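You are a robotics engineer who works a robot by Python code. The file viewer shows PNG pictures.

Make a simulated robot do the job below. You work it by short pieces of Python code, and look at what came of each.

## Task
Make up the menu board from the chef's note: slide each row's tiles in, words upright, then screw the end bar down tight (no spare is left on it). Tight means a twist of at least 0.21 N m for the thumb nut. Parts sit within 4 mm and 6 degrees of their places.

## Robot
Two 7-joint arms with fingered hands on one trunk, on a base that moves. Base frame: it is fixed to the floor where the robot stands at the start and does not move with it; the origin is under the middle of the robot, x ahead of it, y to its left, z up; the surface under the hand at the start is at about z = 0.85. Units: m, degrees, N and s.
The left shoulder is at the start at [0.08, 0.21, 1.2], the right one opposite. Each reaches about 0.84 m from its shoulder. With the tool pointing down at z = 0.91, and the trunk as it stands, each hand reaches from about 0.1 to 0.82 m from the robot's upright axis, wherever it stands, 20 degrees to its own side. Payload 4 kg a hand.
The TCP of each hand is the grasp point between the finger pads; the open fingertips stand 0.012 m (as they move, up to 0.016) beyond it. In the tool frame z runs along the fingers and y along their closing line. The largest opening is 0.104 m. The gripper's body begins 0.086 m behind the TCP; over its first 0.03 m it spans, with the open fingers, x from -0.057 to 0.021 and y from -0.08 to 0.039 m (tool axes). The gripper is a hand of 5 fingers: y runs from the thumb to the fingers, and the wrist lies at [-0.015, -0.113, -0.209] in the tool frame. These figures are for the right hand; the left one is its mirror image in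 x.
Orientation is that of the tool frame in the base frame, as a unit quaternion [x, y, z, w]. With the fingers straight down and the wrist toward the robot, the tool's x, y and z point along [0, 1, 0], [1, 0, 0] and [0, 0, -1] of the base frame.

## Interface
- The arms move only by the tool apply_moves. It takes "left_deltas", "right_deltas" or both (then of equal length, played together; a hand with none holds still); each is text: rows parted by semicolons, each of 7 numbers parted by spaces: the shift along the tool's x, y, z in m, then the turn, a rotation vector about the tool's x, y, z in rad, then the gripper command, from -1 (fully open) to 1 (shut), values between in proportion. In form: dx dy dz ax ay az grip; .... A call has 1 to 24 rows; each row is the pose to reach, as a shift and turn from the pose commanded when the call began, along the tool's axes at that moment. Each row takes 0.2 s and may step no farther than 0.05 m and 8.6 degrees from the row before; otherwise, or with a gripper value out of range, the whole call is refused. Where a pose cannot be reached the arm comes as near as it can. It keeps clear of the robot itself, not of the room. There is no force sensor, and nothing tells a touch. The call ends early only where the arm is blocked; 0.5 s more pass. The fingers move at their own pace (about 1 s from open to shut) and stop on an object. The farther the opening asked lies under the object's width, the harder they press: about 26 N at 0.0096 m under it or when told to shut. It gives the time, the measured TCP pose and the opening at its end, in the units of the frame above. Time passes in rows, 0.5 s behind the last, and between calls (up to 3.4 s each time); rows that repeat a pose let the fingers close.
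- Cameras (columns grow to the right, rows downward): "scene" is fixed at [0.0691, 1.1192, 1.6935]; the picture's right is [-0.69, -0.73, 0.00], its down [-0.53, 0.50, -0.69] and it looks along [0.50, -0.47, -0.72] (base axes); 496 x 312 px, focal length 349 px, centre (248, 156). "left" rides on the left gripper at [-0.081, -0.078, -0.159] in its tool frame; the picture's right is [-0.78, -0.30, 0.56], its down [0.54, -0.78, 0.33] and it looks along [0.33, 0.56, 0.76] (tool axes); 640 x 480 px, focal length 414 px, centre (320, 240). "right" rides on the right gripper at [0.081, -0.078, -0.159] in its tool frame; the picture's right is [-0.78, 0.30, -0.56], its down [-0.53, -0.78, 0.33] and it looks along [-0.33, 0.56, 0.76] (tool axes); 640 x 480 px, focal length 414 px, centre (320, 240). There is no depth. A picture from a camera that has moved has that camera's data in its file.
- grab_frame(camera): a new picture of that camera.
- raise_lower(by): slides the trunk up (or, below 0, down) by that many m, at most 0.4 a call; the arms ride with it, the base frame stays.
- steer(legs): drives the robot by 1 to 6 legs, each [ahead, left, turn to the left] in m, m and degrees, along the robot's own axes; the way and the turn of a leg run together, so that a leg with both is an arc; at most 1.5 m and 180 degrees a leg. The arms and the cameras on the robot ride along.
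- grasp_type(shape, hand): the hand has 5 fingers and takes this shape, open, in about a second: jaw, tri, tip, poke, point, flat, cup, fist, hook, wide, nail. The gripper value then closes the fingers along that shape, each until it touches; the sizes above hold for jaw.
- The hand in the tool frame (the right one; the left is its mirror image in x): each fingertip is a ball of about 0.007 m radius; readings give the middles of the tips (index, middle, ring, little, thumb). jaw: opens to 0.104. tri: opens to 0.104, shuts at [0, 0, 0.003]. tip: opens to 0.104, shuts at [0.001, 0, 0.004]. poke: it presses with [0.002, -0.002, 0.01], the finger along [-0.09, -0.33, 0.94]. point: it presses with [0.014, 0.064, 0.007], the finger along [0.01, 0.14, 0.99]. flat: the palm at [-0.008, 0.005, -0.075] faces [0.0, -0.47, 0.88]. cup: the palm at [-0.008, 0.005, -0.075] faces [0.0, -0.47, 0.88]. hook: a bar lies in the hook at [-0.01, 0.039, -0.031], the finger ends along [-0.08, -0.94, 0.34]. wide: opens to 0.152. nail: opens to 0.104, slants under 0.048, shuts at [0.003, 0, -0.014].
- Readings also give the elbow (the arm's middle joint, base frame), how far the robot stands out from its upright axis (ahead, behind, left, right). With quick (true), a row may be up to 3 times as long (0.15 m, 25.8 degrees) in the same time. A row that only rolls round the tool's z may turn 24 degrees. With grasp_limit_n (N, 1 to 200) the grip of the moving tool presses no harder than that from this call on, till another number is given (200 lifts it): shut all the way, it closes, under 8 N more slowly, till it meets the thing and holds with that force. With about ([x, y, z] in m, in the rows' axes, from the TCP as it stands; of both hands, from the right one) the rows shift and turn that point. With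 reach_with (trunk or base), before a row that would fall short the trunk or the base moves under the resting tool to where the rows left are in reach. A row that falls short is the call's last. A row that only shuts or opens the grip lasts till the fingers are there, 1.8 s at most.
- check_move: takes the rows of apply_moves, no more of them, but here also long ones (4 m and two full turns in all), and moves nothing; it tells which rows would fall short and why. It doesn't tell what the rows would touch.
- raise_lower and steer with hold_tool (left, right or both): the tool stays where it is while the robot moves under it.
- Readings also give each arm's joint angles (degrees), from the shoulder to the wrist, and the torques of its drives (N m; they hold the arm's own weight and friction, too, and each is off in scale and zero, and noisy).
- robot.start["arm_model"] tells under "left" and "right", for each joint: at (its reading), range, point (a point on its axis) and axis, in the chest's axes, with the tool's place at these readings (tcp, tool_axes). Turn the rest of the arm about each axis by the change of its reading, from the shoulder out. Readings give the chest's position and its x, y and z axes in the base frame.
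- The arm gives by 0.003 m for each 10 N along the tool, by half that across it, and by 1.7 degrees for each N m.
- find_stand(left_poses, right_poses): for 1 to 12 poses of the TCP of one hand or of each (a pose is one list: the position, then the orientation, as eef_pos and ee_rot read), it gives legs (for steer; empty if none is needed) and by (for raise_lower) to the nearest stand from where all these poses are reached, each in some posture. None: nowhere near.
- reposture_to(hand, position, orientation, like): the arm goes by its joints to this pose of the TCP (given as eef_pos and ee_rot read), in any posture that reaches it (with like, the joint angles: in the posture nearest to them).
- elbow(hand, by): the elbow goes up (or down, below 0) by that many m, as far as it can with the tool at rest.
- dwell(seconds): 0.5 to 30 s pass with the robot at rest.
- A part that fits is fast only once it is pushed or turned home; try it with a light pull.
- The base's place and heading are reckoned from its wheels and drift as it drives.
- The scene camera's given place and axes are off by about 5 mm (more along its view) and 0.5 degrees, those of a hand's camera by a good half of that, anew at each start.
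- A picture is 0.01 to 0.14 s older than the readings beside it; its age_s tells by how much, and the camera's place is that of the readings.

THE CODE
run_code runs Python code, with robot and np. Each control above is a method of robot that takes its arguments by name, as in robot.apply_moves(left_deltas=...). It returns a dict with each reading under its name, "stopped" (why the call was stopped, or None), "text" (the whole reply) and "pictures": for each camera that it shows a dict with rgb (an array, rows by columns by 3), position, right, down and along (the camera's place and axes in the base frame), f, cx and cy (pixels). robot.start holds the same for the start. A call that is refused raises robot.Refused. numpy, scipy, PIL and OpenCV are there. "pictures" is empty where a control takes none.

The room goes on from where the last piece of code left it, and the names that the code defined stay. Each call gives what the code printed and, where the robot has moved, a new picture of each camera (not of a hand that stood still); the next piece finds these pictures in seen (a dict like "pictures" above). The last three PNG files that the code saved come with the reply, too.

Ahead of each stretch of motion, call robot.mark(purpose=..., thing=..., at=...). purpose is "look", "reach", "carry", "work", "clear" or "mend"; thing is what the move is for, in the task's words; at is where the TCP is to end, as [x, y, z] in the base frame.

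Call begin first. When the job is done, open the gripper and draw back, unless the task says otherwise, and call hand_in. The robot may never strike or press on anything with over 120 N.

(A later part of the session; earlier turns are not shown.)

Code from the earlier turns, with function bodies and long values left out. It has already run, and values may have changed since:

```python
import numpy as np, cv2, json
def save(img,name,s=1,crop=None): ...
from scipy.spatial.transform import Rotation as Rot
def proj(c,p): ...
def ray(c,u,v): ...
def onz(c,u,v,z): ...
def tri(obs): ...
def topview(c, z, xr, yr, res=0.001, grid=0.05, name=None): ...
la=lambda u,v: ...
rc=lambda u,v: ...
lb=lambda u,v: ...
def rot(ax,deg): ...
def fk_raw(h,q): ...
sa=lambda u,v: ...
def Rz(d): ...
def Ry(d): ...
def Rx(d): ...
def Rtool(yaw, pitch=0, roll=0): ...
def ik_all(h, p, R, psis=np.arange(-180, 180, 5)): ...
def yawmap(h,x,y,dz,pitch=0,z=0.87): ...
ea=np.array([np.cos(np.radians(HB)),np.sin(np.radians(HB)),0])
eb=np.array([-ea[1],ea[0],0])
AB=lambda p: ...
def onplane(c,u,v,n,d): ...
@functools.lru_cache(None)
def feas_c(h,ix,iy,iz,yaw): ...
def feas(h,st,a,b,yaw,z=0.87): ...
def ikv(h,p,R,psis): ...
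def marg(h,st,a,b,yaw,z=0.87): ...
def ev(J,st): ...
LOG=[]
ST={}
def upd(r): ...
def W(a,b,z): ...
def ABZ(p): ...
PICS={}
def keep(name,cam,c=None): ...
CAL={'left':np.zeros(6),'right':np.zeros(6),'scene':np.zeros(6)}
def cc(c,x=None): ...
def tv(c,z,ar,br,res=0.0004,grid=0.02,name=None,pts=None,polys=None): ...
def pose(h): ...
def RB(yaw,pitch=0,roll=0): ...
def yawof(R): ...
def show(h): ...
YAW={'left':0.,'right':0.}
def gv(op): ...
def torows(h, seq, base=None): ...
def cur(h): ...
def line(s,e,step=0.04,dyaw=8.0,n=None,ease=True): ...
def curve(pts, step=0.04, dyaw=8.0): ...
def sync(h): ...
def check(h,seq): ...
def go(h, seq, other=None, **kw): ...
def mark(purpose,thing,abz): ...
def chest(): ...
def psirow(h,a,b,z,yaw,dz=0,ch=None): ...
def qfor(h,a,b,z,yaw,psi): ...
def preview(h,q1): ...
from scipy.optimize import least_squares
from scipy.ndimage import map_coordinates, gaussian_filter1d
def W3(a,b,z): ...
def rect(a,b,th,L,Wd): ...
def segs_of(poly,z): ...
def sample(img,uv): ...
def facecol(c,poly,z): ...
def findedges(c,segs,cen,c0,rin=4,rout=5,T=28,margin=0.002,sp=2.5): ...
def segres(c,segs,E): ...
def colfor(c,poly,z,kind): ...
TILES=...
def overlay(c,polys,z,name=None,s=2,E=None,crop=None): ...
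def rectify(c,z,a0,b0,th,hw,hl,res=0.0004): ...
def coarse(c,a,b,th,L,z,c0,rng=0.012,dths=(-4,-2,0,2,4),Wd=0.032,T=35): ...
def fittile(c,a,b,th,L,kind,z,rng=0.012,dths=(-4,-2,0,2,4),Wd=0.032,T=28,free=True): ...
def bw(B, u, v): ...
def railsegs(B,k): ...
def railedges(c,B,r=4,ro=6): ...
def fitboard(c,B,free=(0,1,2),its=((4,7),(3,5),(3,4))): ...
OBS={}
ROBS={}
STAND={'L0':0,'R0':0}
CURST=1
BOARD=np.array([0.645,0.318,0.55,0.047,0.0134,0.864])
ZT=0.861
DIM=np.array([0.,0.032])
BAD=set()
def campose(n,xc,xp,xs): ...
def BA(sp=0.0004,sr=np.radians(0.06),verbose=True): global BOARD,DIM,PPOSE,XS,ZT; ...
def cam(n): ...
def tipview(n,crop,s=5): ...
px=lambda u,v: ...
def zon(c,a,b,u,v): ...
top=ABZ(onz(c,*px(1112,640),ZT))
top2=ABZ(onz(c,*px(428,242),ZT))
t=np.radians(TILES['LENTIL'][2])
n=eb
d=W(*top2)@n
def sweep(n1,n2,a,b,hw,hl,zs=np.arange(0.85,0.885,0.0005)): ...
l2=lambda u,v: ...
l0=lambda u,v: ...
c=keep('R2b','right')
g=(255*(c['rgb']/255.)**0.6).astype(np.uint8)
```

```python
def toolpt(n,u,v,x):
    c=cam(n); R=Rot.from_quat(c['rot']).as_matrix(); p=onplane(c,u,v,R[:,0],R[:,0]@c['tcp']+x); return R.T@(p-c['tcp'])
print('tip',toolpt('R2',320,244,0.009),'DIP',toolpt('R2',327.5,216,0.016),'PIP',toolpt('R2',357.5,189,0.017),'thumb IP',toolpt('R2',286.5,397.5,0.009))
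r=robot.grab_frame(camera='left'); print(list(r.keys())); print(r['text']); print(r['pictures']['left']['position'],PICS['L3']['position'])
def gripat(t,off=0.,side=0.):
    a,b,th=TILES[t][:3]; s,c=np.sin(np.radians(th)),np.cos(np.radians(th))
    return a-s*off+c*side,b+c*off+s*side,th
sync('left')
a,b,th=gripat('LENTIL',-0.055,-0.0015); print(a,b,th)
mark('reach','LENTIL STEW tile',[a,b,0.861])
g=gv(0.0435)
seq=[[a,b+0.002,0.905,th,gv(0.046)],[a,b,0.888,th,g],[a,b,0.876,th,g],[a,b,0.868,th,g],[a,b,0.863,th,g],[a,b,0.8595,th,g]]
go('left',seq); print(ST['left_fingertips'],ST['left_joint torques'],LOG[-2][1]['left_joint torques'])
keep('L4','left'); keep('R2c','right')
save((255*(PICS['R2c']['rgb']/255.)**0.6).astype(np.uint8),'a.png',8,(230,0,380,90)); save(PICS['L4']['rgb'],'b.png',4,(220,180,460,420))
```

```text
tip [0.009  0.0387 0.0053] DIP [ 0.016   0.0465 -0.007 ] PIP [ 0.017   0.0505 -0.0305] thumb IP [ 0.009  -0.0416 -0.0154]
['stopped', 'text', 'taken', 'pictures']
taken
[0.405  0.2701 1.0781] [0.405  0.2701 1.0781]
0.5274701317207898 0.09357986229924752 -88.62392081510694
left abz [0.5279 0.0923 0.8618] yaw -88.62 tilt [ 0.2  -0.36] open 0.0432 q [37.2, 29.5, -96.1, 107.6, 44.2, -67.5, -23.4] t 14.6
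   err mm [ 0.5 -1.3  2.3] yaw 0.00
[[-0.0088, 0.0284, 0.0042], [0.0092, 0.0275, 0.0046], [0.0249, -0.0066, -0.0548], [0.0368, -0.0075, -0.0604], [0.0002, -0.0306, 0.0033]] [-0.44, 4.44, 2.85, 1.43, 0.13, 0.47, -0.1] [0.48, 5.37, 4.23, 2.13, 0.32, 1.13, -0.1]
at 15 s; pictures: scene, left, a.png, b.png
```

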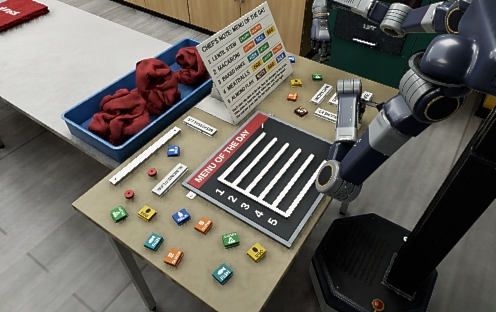

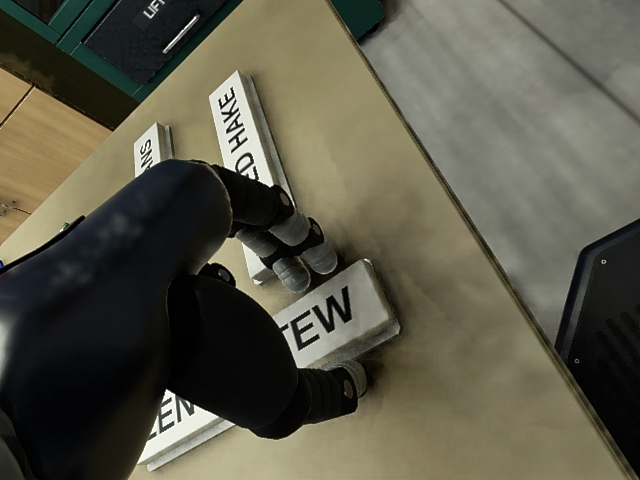

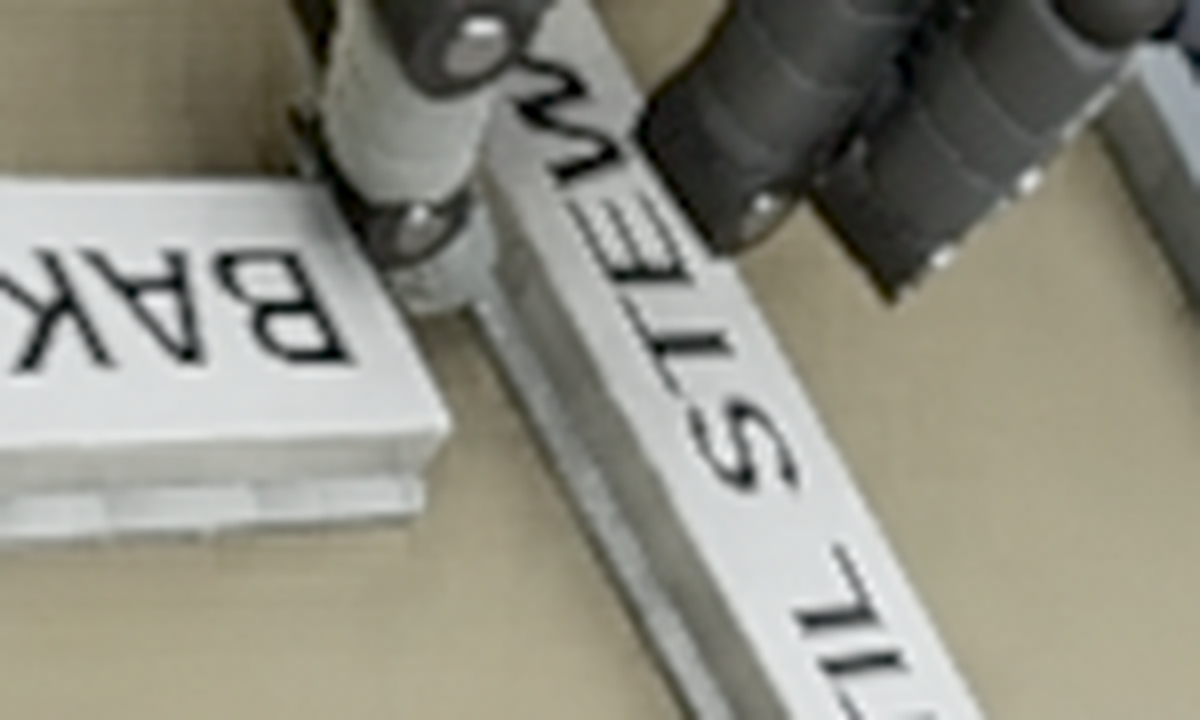

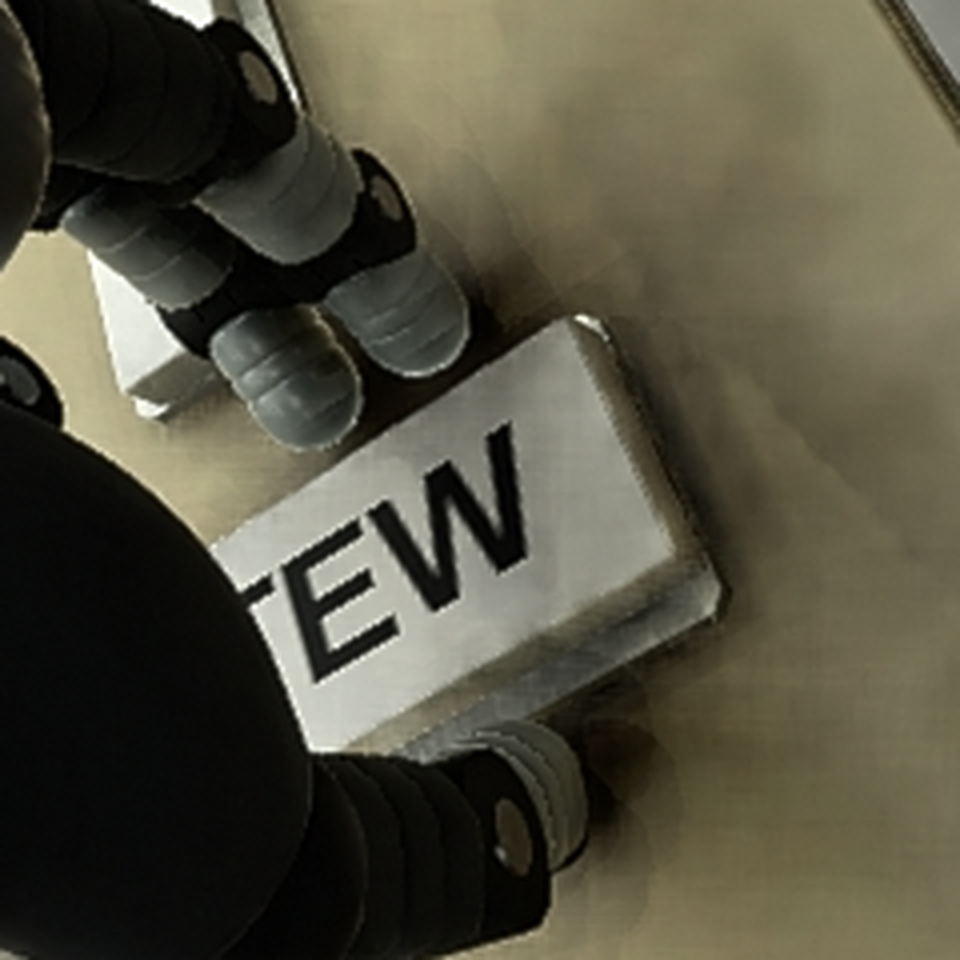

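```python
import inspect
src_BA_prior=True
ZPRIOR=(0.8615,0.0003)
def BA(sp=0.0004,sr=np.radians(0.06),verbose=True):
    global BOARD,ZT,DIM,PPOSE,XS
    names=sorted({n for n,_ in OBS}|set(ROBS)); tl=sorted({t for _,t in OBS}); sts=sorted({STAND.get(n,CURST) for n in names}-{CURST})
    x0=[];sc=[];idx={}
    def add(k,v,s): idx[k]=slice(len(x0),len(x0)+len(v)); x0.extend(v); sc.extend(s)
    for h in('left','right'): add(h,CAL[h],[1e-3]*3+[3e-3]*3)
    add('B',BOARD,[1e-3,1e-3,.3,1e-4,1e-4,1e-3]); add('Z',[ZT,*DIM],[1e-3,1e-4,1e-4])
    for s in sts: add(('s',s),XS.get(s,[0,0,0]),[1e-3,1e-3,3e-3])
    for n in names: add(('p',n),PPOSE.get(n,[0]*6),[1e-3]*3+[3e-3]*3)
    for t in tl: add(('t',t),TILES[t][:3],[1e-3,1e-3,.3])
    x0=np.array(x0,float)
    groups=[(n,t,np.array([e for e in E if (n,t,int(e[0])) not in BAD]).reshape(-1,3)) for (n,t),E in OBS.items()]+[(n,k,E) for n,EE in ROBS.items() for k,E in EE.items()]
    groups=[g for g in groups if len(g[2])]
    wts=[1/0.3/np.sqrt(np.maximum(np.bincount(E[:,0].astype(int))[E[:,0].astype(int)]/3,1)) for _,_,E in groups]
    def raw(x):
        cams={n:campose(n,x[idx[PICS[n]['cam']]],x[idx['p',n]],x[idx['s',STAND[n]]] if STAND.get(n,CURST)!=CURST else None) for n in names}
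        z,dl,wd=x[idx['Z']]; B=x[idx['B']]; rs={k:railsegs(B,k)[0] for k in range(6)}; ts={t:segs_of(rect(*x[idx['t',t]],TILES[t][3]+dl,wd),z) for t in tl}
        return [segres(cams[n],ts[t] if isinstance(t,str) else rs[t],E) for n,t,E in groups]
    def f(x):
        r=[np.sign(v)*0.6*np.sqrt(np.log1p((v/0.6)**2))*w if robust else v*w for v,w in zip(raw(x),wts)]
        pr=[x[idx[h]]/([0.0025]*3+[np.radians(0.3)]*3) for h in('left','right')]+[x[idx['p',n]]/([sp]*3+[sr]*3) for n in names]
        pr+=[(x[idx['t',t]]-x0[idx['t',t]])/[0.02,0.02,10] for t in tl]+[[(x[idx['Z']][0]-ZPRIOR[0])/ZPRIOR[1]]]
        return np.concatenate(r+pr)
    robust=False; s=least_squares(f,x0,x_scale=sc,max_nfev=3)
    robust=True; s=least_squares(f,s.x,x_scale=sc,max_nfev=6); x=s.x
    sd=np.sqrt(np.diag(np.linalg.inv(s.jac.T@s.jac)))
    for h in('left','right'):
        CAL[h]=x[idx[h]]; print(h,'mm',(CAL[h][:3]*1e3).round(1),'deg',np.degrees(CAL[h][3:]).round(2),'sd',(sd[idx[h]][:3]*1e3).round(1),np.degrees(sd[idx[h]][3:]).round(2))
    BOARD=x[idx['B']]; ZT=x[idx['Z']][0]; DIM=x[idx['Z']][1:]; print('board',BOARD,sd[idx['B']],'\nZ',x[idx['Z']],sd[idx['Z']])
    XS={k:x[idx['s',k]] for k in sts}; print(XS); PPOSE={n:x[idx['p',n]] for n in names}
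    for t in tl: TILES[t][:3]=list(x[idx['t',t]])
    if verbose:
        for n in names: print(n,(PPOSE[n][:3]*1e3).round(1),np.degrees(PPOSE[n][3:]).round(2))
        print({t:np.round(TILES[t][:3],4).tolist() for t in tl})
    for (n,t,E),r in zip(groups,raw(x)):
        for i in set(E[:,0].astype(int)):
            m=r[E[:,0]==i].mean()
            if abs(m)>0.7: print('  big',n,t,i,round(m,2),int((E[:,0]==i).sum())); BAD.add((n,t,i))
BA(verbose=False)
for n in ('L4','R2c','R2'):
  for t in ('LENTIL','HAKE'):
    r=fittile(cam(n),*TILES[t],ZT); print(n,t,np.round(TILES[t][:3],4),r[0],r[2],r[3])
```

```text
left mm [ 2.5 -0.5  0.3] deg [0.25 0.22 0.23] sd [0.5 0.5 0.4] [0.06 0.06 0.05]
right mm [-0.3  1.7  5.3] deg [-0.27 -0.18  0.24] sd [0.5 0.6 0.5] [0.08 0.07 0.06]
board [0.6391 0.3164 0.2383 0.0459 0.0129 0.8711] [0.0004 0.0004 0.058  0.0001 0.0001 0.0006] 
Z [ 0.8616 -0.0006  0.0317] [0.0003 0.0001 0.0001]
{0: array([-0.0015,  0.0051,  0.0084])}
L4 LENTIL [  0.5825   0.0934 -88.6234] [  0.571    0.1004 -88.7148   0.17     0.0322] [ 1  0 23  2] 0.054418732804772066
L4 HAKE [ 0.5467 -0.0308  0.2355] [ 0.5471 -0.0354  0.368   0.1693  0.0316] [37 15 42  5] 0.11330748342596585
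R2c LENTIL [  0.5825   0.0934 -88.6234] [  0.5821   0.0925 -88.467    0.17     0.0322] [34  0 38  8] 0.05706633023109099
R2c HAKE [ 0.5467 -0.0308  0.2355] [ 0.5475 -0.036   0.3447  0.1691  0.0318] [59 19 53  5] 0.12687879217821912
R2 LENTIL [  0.5825   0.0934 -88.6234] [  0.5821   0.0933 -88.5516   0.17     0.0323] [55  0 56  8] 0.06504700437334385
R2 HAKE [ 0.5467 -0.0308  0.2355] [ 0.5467 -0.0307  0.1933  0.1695  0.0319] [60 19 60 13] 0.13351186483435587
at 15 s; pictures: none, as the robot has not moved
```

```python
TILES['HAKE'][:3]=[0.5473,-0.0357,0.35]
s=cur('left'); a,b,th=s[0],0.0928,s[3]
mark('reach','LENTIL STEW tile',[a,b,0.8645])
go('left',[[a,b,0.8642,th,gv(0.040)],[a,b,0.8642,th,1]])
print(ST['left_fingertips'],ST['left_joint torques']); keep('L5','left'); keep('R2d','right')
save((255*(PICS['R2d']['rgb']/255.)**0.6).astype(np.uint8),'a.png',8,(230,0,380,90)); save(PICS['L5']['rgb'],'b.png',4,(220,180,460,420))
```

```text
left abz [0.5281 0.0923 0.8642] yaw -88.62 tilt [ 0.22 -0.14] open 0.0283 q [36.5, 29.8, -95.4, 107.8, 44.2, -68.1, -23.0] t 15.8
   err mm [ 0.7 -0.5  0. ] yaw 0.00
[[-0.0086, 0.0217, 0.0032], [0.0094, 0.022, 0.0037], [0.0251, -0.0071, -0.0629], [0.0364, -0.0084, -0.0678], [-0.0001, -0.0192, 0.0025]] [0.04, 4.57, 3.74, 2.75, 0.29, 1.12, -0.04]
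at 16 s; pictures: scene, left, a.png, b.png
```

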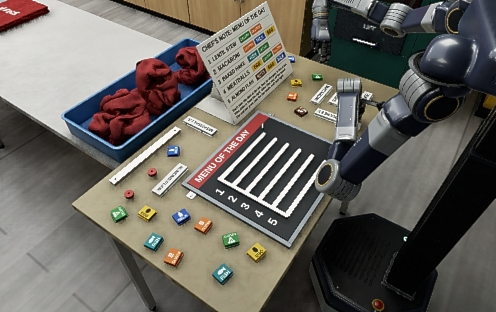

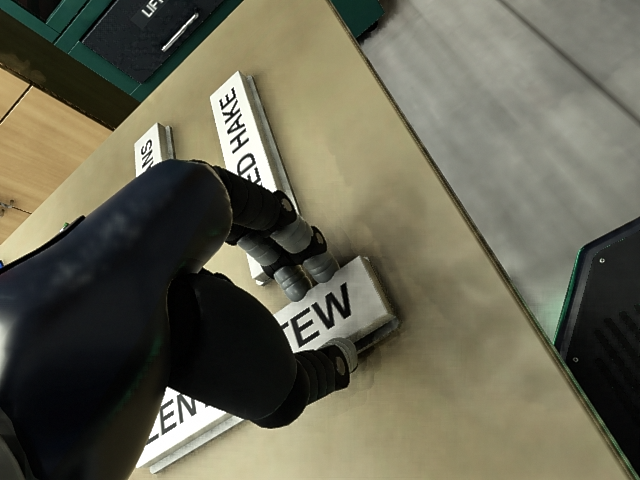

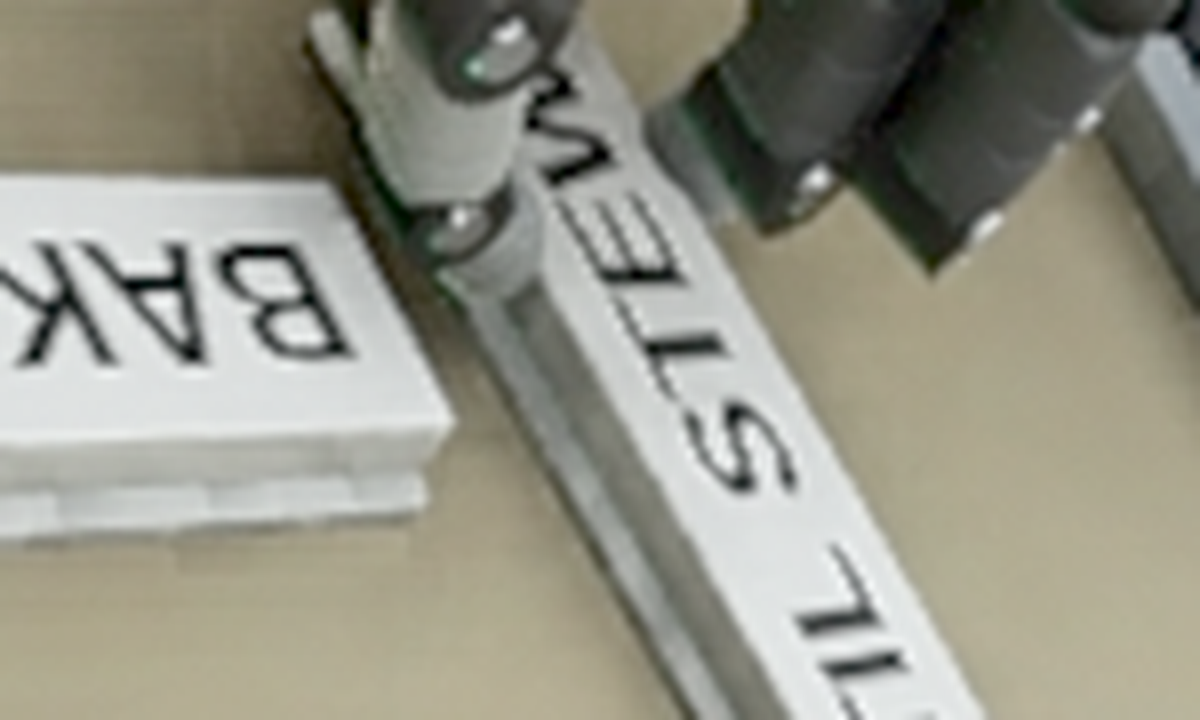

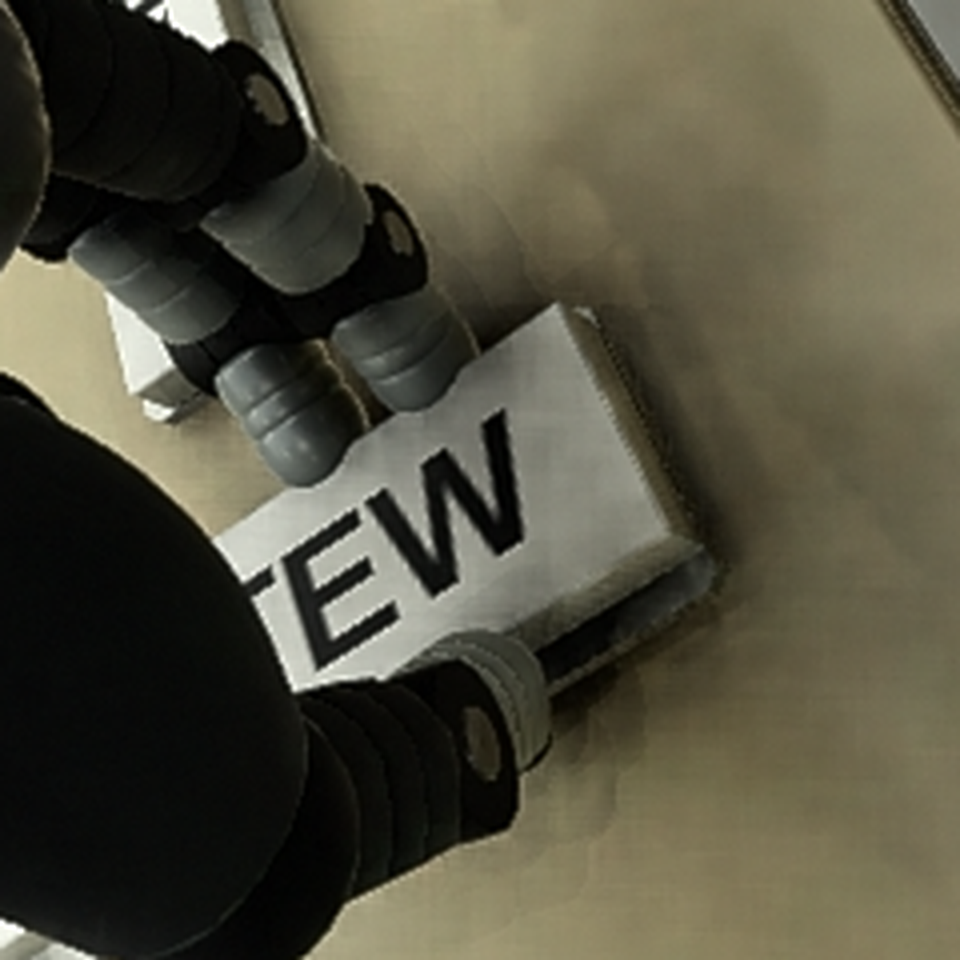

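```python
def findedges(c,segs,cen,c0,rin=4,rout=5,T=28,margin=0.002,sp=2.5):
    out=[]; n0=np.linalg.norm(c0); s=np.arange(-rin,rout+.01,0.25); img=c['rgb']
    for i,(p,q) in enumerate(segs):
        if min((p-c['position'])@c['along'],(q-c['position'])@c['along'])<0.02: continue
        Lg=np.linalg.norm(q-p); u0,u1=proj(c,p),proj(c,q); n=int(np.clip(np.linalg.norm(u1-u0)/sp,3,100))
        t=np.linspace(margin/Lg,1-margin/Lg,n)[:,None]; uv=proj(c,p+(q-p)*t)
        d=(u1-u0)/np.linalg.norm(u1-u0); nr=np.array([-d[1],d[0]])
        if nr@(u0-proj(c,cen))<0: nr=-nr
        uv=uv[(uv[:,0]>rout+1)&(uv[:,0]<639-rout)&(uv[:,1]>rout+1)&(uv[:,1]<479-rout)]
        if not len(uv): continue
        PR=np.mean([sample(img,uv[:,None,:]+k*d+s[None,:,None]*nr) for k in(-1,0,1)],0)
        for u,pr in zip(uv,PR):
            k_=pr@c0/n0**2; ch=np.linalg.norm(pr-k_[:,None]*c0,axis=1)
            good=np.where((k_>0.58)&(k_<1.35)&(ch<(12 if np.ptp(c0)<35 else 24)))[0]
            if len(good)<4 or good[0]>len(s)*0.35: continue
            j0=good[0]+(3 if good[0]>0 else 0); ref=np.median(pr[j0:j0+4],0); dd=np.linalg.norm(pr-ref,axis=1)
            ex=np.where((dd>T*min(1,np.linalg.norm(ref)/n0))&(np.arange(len(s))>j0+2))[0]
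            if not len(ex): continue
            g=np.linalg.norm(gaussian_filter1d(pr,1.5,axis=0,order=1),axis=1); j=ex[0]
            lo,hi=max(j-3,1),min(j+7,len(s)-1)
            if hi<=lo: continue
            k=lo+np.argmax(g[lo:hi]); w=slice(max(k-3,0),k+4); ww=np.clip(g[w]-0.6*g[k],0,None)
            out.append((i,*(u+nr*(s[w]@ww/ww.sum()))))
    return np.array(out).reshape(-1,3)
def quad6(x,L,Wd=0.0317):
    # x: a,b,z(top),yaw,pitch(left end up),roll(far edge up)
    q=np.array([[Wd/2,L/2,0],[Wd/2,-L/2,0],[-Wd/2,-L/2,0],[-Wd/2,L/2,0]])@(Rz(x[3])@Rx(x[4])@Ry(-x[5])).T+x[:3]
    return W3(q[:,0],q[:,1],q[:,2])
def fit6(cs,x,L,kind,sig=(0.005,0.005,0.001,3,1.5,2),its=((5,7),(3,5),(3,4)),T=28,name=None,crop=None,s=3):
    x=np.array(x,float); x0=x.copy(); L=L-0.0005
    sg=lambda x:(lambda Q:np.stack([Q,np.roll(Q,-1,0)],1))(quad6(x,L))
    for r,ro in its:
        EE=[]
        for c in cs:
            c0=colfor(c,rect(x[0],x[1],x[3],L,0.032),x[2],kind)
            EE.append(findedges(c,sg(x),W(*x[:3]),c0,r,ro,18 if kind=='brown' else T) if c0 is not None else np.zeros((0,3)))
        f=lambda x:np.r_[np.concatenate([segres(c,sg(x),E) for c,E in zip(cs,EE)]),(x-x0)/sig*0.7]
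        def fr(x):
            r=f(x); n=len(r)-6; r[:n]=np.sign(r[:n])*fs*np.sqrt(np.log1p((r[:n]/fs)**2)); return r
        for fs in (2.0,0.5): x=least_squares(fr,x,x_scale=[1e-3]*3+[1]*3).x
    EE=[E[np.abs(segres(c,sg(x),E))<1.0] for c,E in zip(cs,EE)]
    print('fit',x.round(4),[np.bincount(E[:,0].astype(int),minlength=4).tolist() for E in EE],'rms %.2f'%np.sqrt(np.mean(np.concatenate([segres(c,sg(x),E) for c,E in zip(cs,EE)])**2)))
    if name:
        if crop is None:
            u=proj(cs[0],quad6(x,L)); crop=[int(max(u[:,0].min()-70,0)),int(max(u[:,1].min()-70,0)),int(min(u[:,0].max()+70,640)),int(min(u[:,1].max()+70,480))]
        overlay(cs[0],[quad6(x,L)],0,name,s,EE[0],crop)
    return x
x=fit6([cam('L4'),cam('R2c')],[0.5823,0.0928,ZT,-88.5,0,0],0.17,'white')
x=fit6([cam('L5'),cam('R2d')],x,0.17,'white',name='a.png')
x=fit6([cam('L5')],x,0.17,'white')
```

```text
fit [  0.5834   0.0934   0.8609 -88.5192  -0.0014  -0.5981] [[19, 20, 66, 0], [57, 0, 51, 0]] rms 0.16
fit [  0.5828   0.0921   0.8614 -87.0644   0.0068  -0.97  ] [[11, 12, 42, 1], [54, 0, 56, 8]] rms 0.17
fit [  0.5827   0.0919   0.861  -87.3511  -0.567   -0.6559] [[11, 11, 41, 1]] rms 0.19
at 16 s; pictures: a.png
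```

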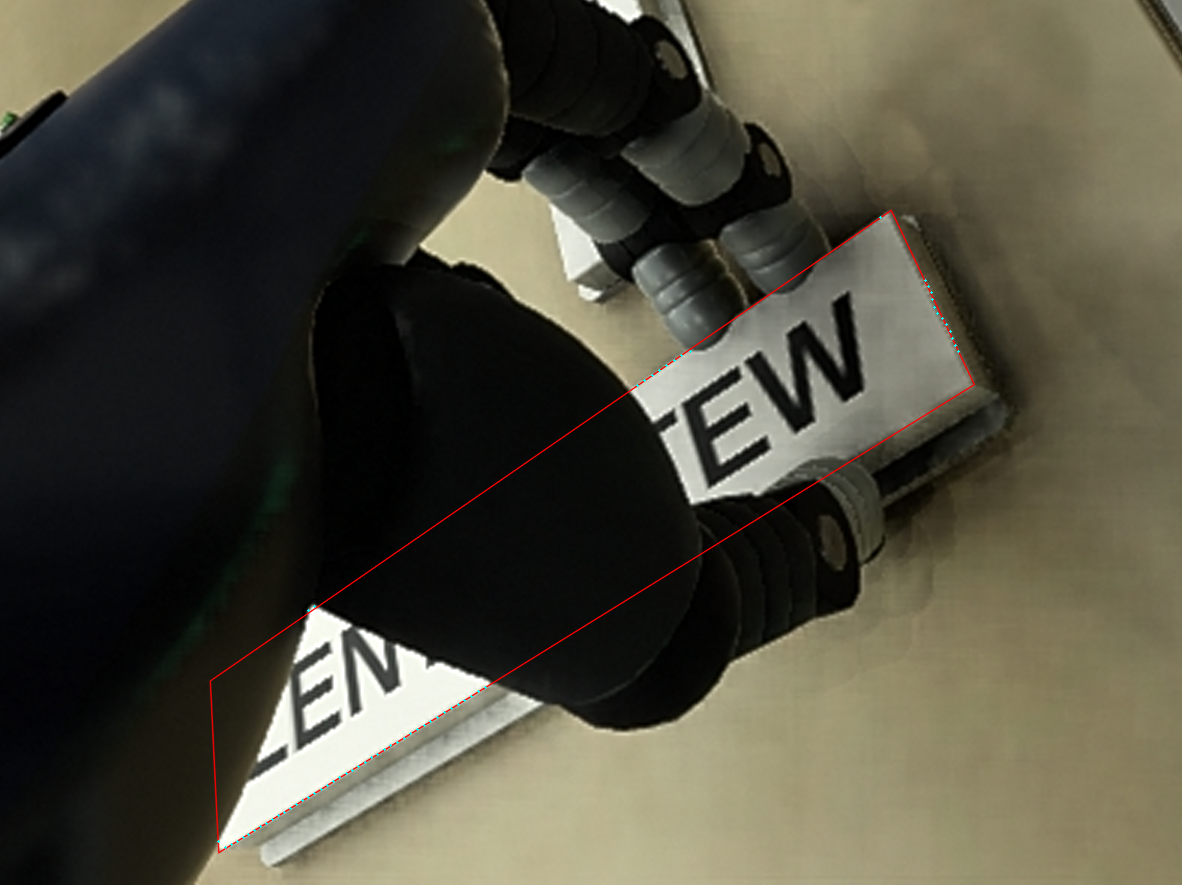

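```python
def inhand(h,x):
    p,R=pose(h); Rt=np.stack([ea,eb,[0,0,1]],1)@Rz(x[3])@Rx(x[4])@Ry(-x[5]); return R.T@(W(*x[:3])-p),R.T@Rt
def predict(h,H,pr=None):
    p,R=pr or pose(h); M=np.stack([ea,eb,[0,0,1]],1).T@R@H[1]; e=Rot.from_matrix(M).as_euler('ZXY',degrees=True)
    return np.array([*ABZ(p+R@H[0]),e[0],e[1],-e[2]])
H=inhand('left',[0.5828,0.0921,0.8614,-87.06,0,-0.5])
s=cur('left'); mark('carry','LENTIL STEW tile',[s[0],s[1]+0.004,0.905])
go('left',[s+[0,0,dz,0,0]+np.array([0,db,0,0,0]) for dz,db in ((0.004,0),(0.011,0),(0.021,0.001),(0.033,0.002),(0.042,0.004))])
keep('L6','left'); keep('R2e','right'); x=predict('left',H); print(x,ST['left_fingertips'])
x=fit6([cam('L6')],x,0.17,'white',sig=(0.003,0.003,0.003,2,5,3),name='a.png')
```

```text
left abz [0.527  0.0969 0.9059] yaw -88.51 tilt [ 0.1  -0.12] open 0.0281 q [32.4, 33.0, -88.8, 113.1, 47.1, -74.5, -18.6] t 17.8
   err mm [-0.5  0.1 -0.3] yaw 0.12
[  0.5816   0.0968   0.903  -86.9464  -0.1135  -0.5168] [[-0.0086, 0.0217, 0.0032], [0.0094, 0.022, 0.0037], [0.0251, -0.0044, -0.0655], [0.0369, -0.0056, -0.0696], [-0.0001, -0.0192, 0.0025]]
fit [  0.5815   0.0982   0.9013 -86.8406  -3.4916  -2.0682] [[20, 0, 38, 0]] rms 0.22
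at 18 s; pictures: scene, left, a.png
```

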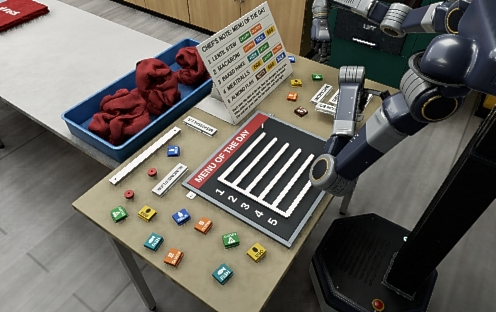

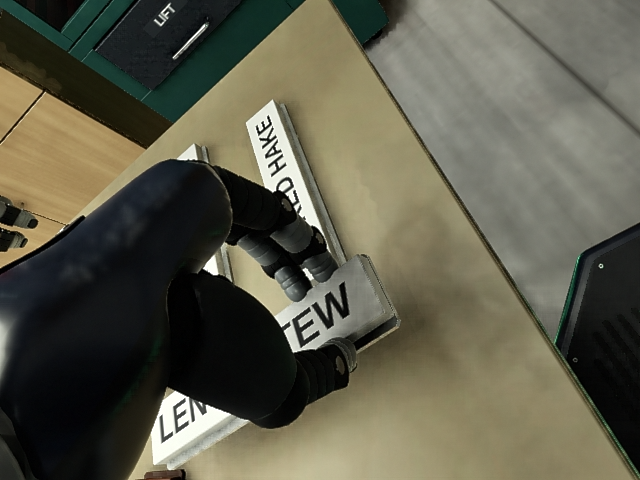

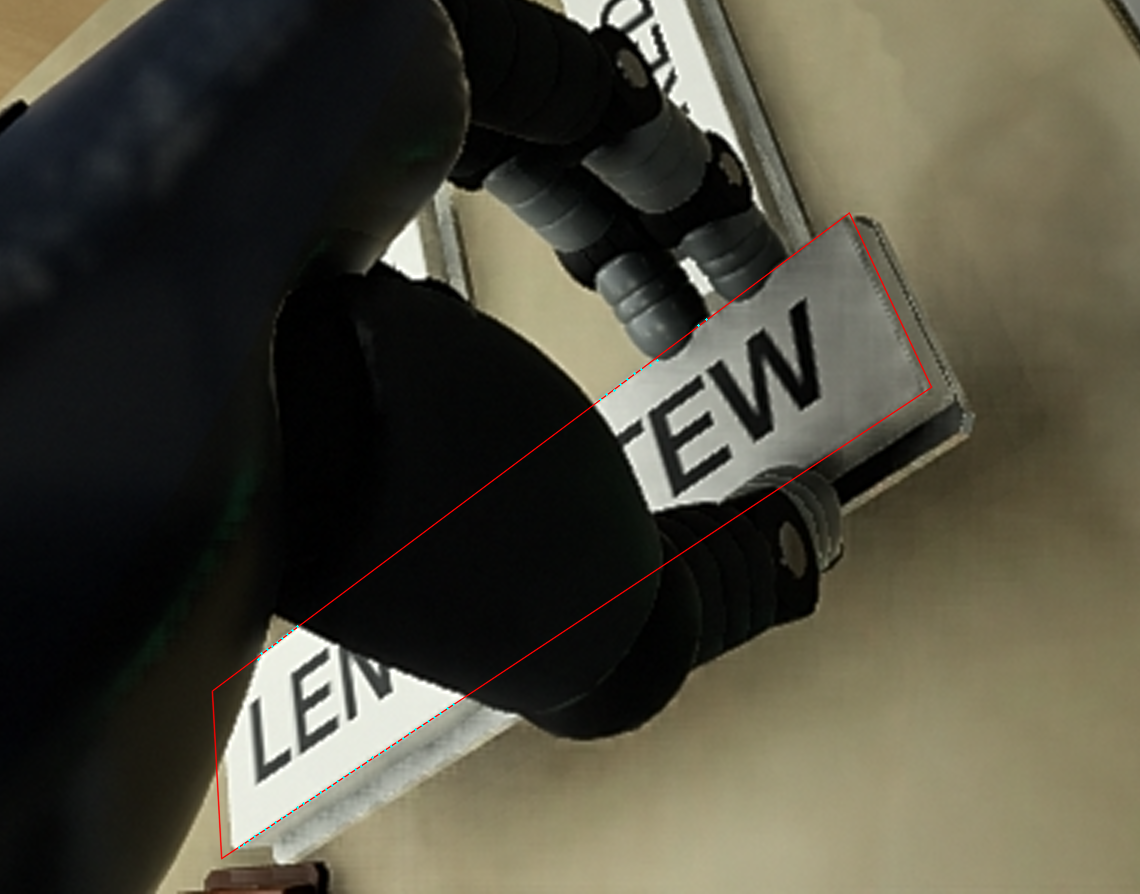

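```python
x=fit6([cam('L6'),cam('R2e')],[0.5812,0.0975,0.899,-86.9,-5,-1],0.17,'white',sig=(0.003,0.003,0.003,2,5,3),its=((8,8),(5,7),(3,4)),T=18,name='a.png')
H=inhand('left',x); overlay(cam('R2e'),[quad6(x,0.1695)],0,'b.png',3,None,(200,0,460,170))
def rowpt(i,u): return bw(BOARD,np.array(u),np.array((3-i)*BOARD[3]))
sync('left'); s=cur('left'); A,B=rowpt(1,-0.155)
seq=curve([s,[0.55,0.11,0.95,-70,1],[0.70,0.15,0.95,-10,1],[A,B,0.90,-1.3,1]],0.03,6.5); print(len(seq)); check('left',seq+[[A,0.29,0.877,0,1]]);
```

```text
fit [  0.5795   0.0967   0.898  -89.2946  -7.5272   2.7915] [[20, 0, 37, 11], [12, 0, 19, 0]] rms 0.41
15
every row is in reach
left fingertips at the last pose, as now bent (base frame): [[0.676, 0.437, 0.875], [0.672, 0.454, 0.875], [0.642, 0.463, 0.943], [0.639, 0.475, 0.948], [0.634, 0.436, 0.876]]
at 18 s; pictures: scene, a.png, b.png
```

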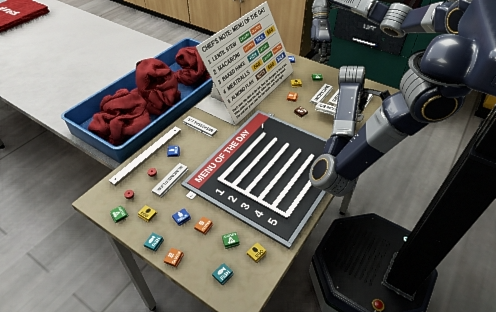

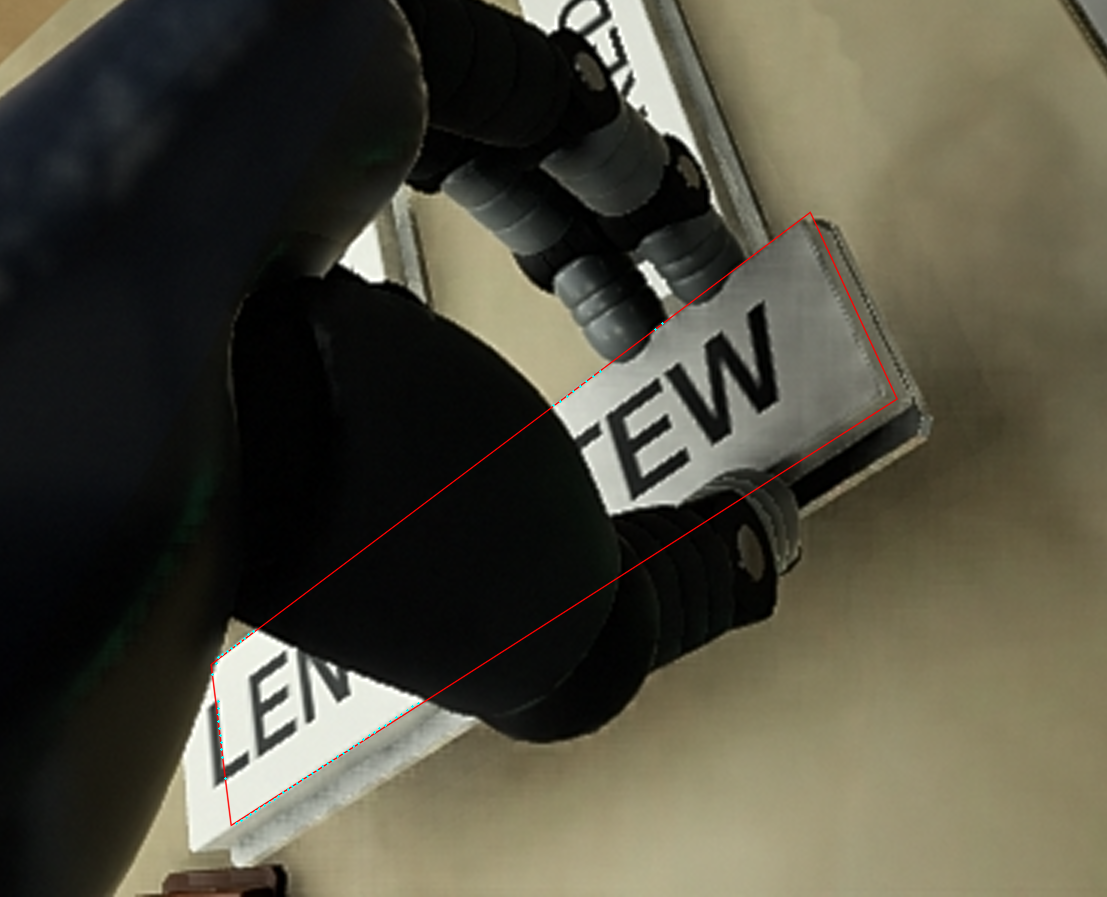

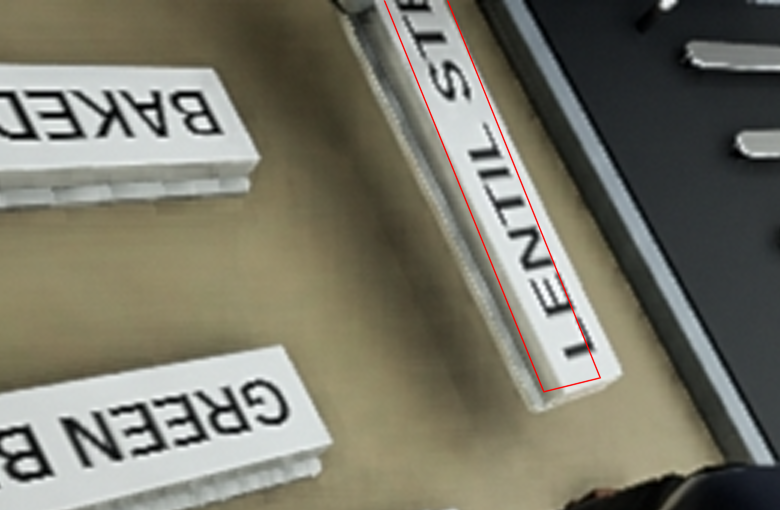

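```python
x=fit6([cam('L6'),cam('R2e')],[0.5812,0.0982,0.9005,-86.9,-3.7,-1.5],0.17,'white',sig=(0.003,0.003,0.003,2,5,3),its=((3,5),(3,4),(2,3)))
H=inhand('left',x)
mark('carry','LENTIL STEW tile',[A,B,0.90])
go('left',seq); keep('L7','left'); keep('R2f','right')
x=predict('left',H); print(x)
x=fit6([cam('L7')],x,0.17,'white',sig=(0.002,0.002,0.002,1,2,2),its=((3,5),(3,4),(2,3)),name='a.png')
r=fitboard(cam('L7'),BOARD); print(r[0],r[2],r[3]) if r else None
```

```text
fit [  0.5845   0.0969   0.8983 -87.2168  -4.5041  -1.183 ] [[22, 0, 41, 14], [58, 0, 54, 2]] rms 0.25
left abz [0.7319 0.1612 0.8998] yaw -1.53 tilt [-0.05  0.25] open 0.028 q [12.2, 34.7, -64.5, 95.2, 2.0, -87.1, 53.4] t 21.3
   err mm [ 0.5 -0.6 -0.2] yaw -0.23
[ 0.7349  0.2187  0.8923 -0.2242 -4.3502 -1.3653]
fit [ 0.7338  0.2187  0.892   0.1547 -3.566  -1.0247] [[22, 0, 50, 0]] rms 0.15
at 21 s; pictures: scene, left, a.png
```

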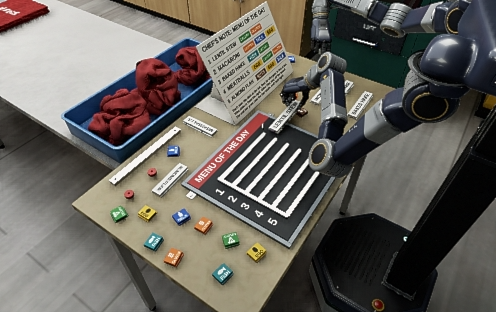

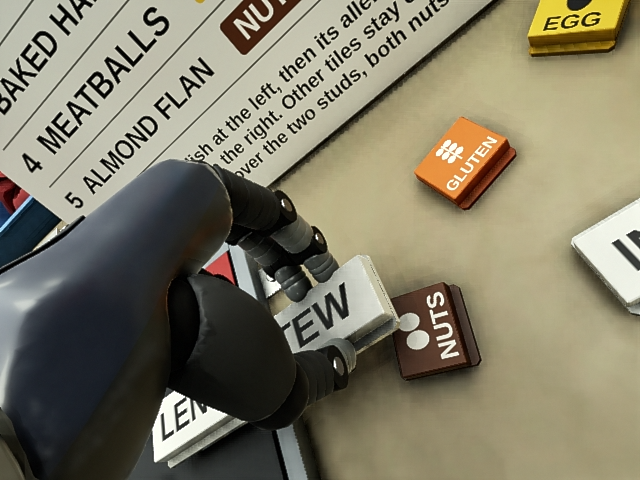

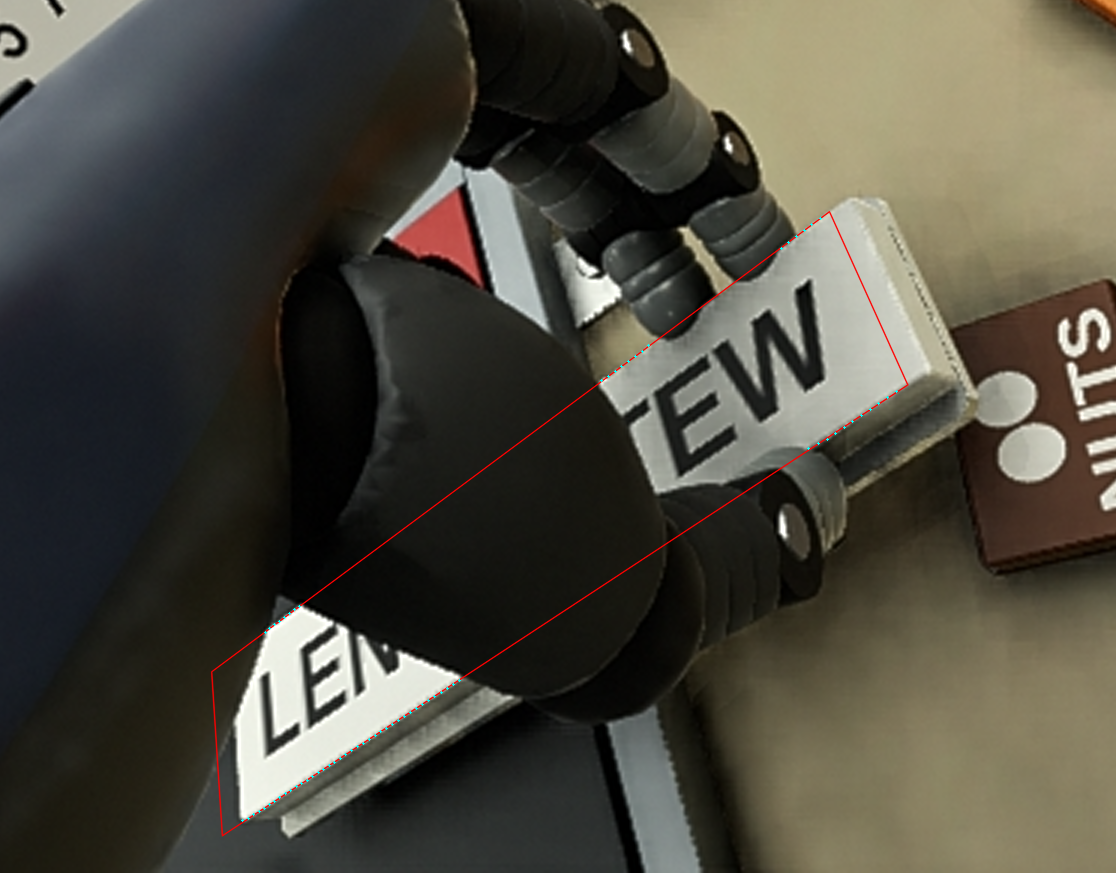

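```python
x=fit6([cam('L7'),cam('R2f')],[0.7335,0.2145,0.892,0.15,-3.8,-1],0.17,'white',sig=(0.002,0.002,0.002,1,2,2),its=((3,5),(3,4),(2,3)),name='a.png')
H=inhand('left',x)
def railpolys(B=None):
    B=BOARD if B is None else B; out=[]
    for k in range(6):
        v=(2.5-k)*B[3]; w=B[4]/2; q=bw(B,np.array([0.25,0.009,0,0,0.009,0.25]),v+np.array([w,w,w-.002,-w+.002,-w,-w])); out.append(W3(q[:,0],q[:,1],np.full(6,B[5])))
    return out
overlay(cam('R2f'),[quad6(x,0.1695)]+railpolys(),0,'b.png',4,None,(340,0,640,260))
print(ABZ(quad6(x,0.1695).T[:,0]),ABZ(quad6(x,0.1695)[3]),rowpt(1,0))
```

```text
fit [ 0.7336  0.2135  0.8927 -0.2647 -4.443  -1.5298] [[27, 24, 52, 14], [1, 0, 9, 4]] rms 0.29
[0.7498 0.2979 0.8857] [0.7181 0.2981 0.8866] [0.7308 0.3168]
at 21 s; pictures: a.png, b.png
```

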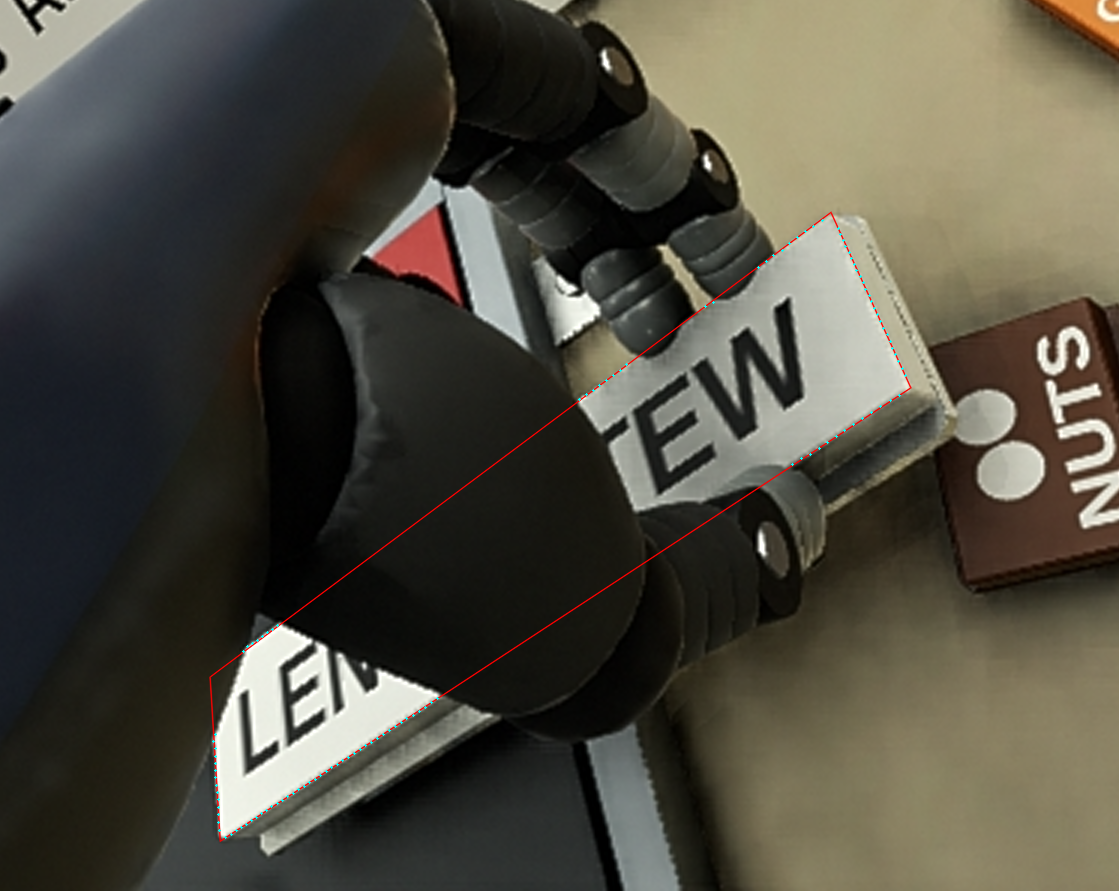

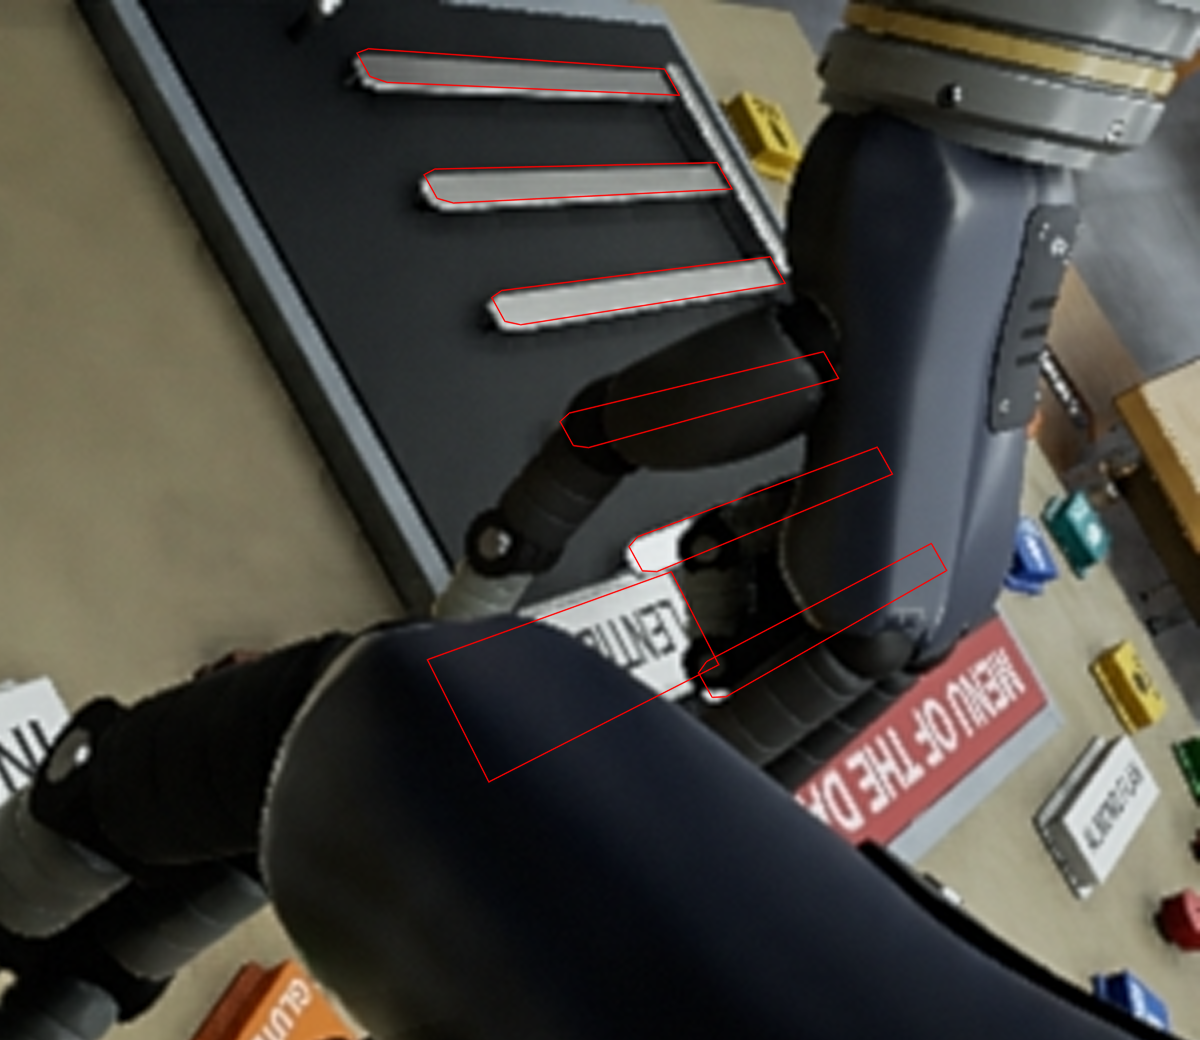

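```python
def toolfor(h,H,L,a,b,yaw,z):
    # hand pose (a,b,z,yaw) that puts the tile's left end at (a,b) with the tile's yaw = yaw
    hy=YAW[h]
    for _ in range(2):
        x=predict(h,H,(np.array([0,0,z]),RB(hy))); hy+=(yaw-x[3]+180)%360-180
    x=predict(h,H,(np.array([0,0,z]),RB(hy))); t=np.radians(x[3]); le=x[:2]+L/2*np.array([-np.sin(t),np.cos(t)])
    return np.array([a-le[0],b-le[1],z,hy])
sync('left'); s=cur('left')
e=toolfor('left',H,0.1695,*rowpt(1,-0.008),BOARD[2],0.880); print(s,e)
mark('carry','LENTIL STEW tile',e)
go('left',[np.r_[s[:4]+(e-s[:4])*np.array([k,k,kz,k]),1] for k,kz in ((0.5,0.3),(0.9,0.6),(1,0.85),(1,1))])
keep('L8','left'); keep('R2g','right')
x=predict('left',H); x[2]+=0.003; x[4]=-1.3; print(x)
x=fit6([cam('L8'),cam('R2g')],x,0.17,'white',sig=(0.002,0.002,0.002,1,2,2),its=((3,5),(3,4),(2,3)),name='a.png')
print([ABZ(q) for q in quad6(x,0.1695)],ST['left_joint torques'])
overlay(cam('R2g'),[quad6(x,0.1695)]+railpolys(),0,'b.png',8,None,(430,90,570,210));
```

```text
[ 0.7319  0.1612  0.8998 -1.5269  1.    ] [ 0.7299  0.1717  0.88   -1.0198]
left abz [0.7304 0.1727 0.8802] yaw -0.79 tilt [-0.02 -0.16] open 0.0281 q [15.8, 31.1, -66.1, 94.9, -0.3, -83.6, 52.2] t 22.4
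   err mm [0.5 0.9 0.2] yaw 0.23
[ 0.7314  0.225   0.8757  0.4664 -1.3    -1.4975]
fit [ 0.7316  0.2252  0.8778  0.826  -0.9075 -1.8654] [[25, 24, 13, 3], [0, 0, 8, 0]] rms 0.31
[array([0.7462, 0.3102, 0.876 ]), array([0.7486, 0.1407, 0.8786]), array([0.7169, 0.1403, 0.8797]), array([0.7145, 0.3098, 0.877 ])] [0.25, 8.37, 3.62, 2.54, -0.83, 0.74, -0.09]
at 22 s; pictures: scene, left, a.png, b.png
```

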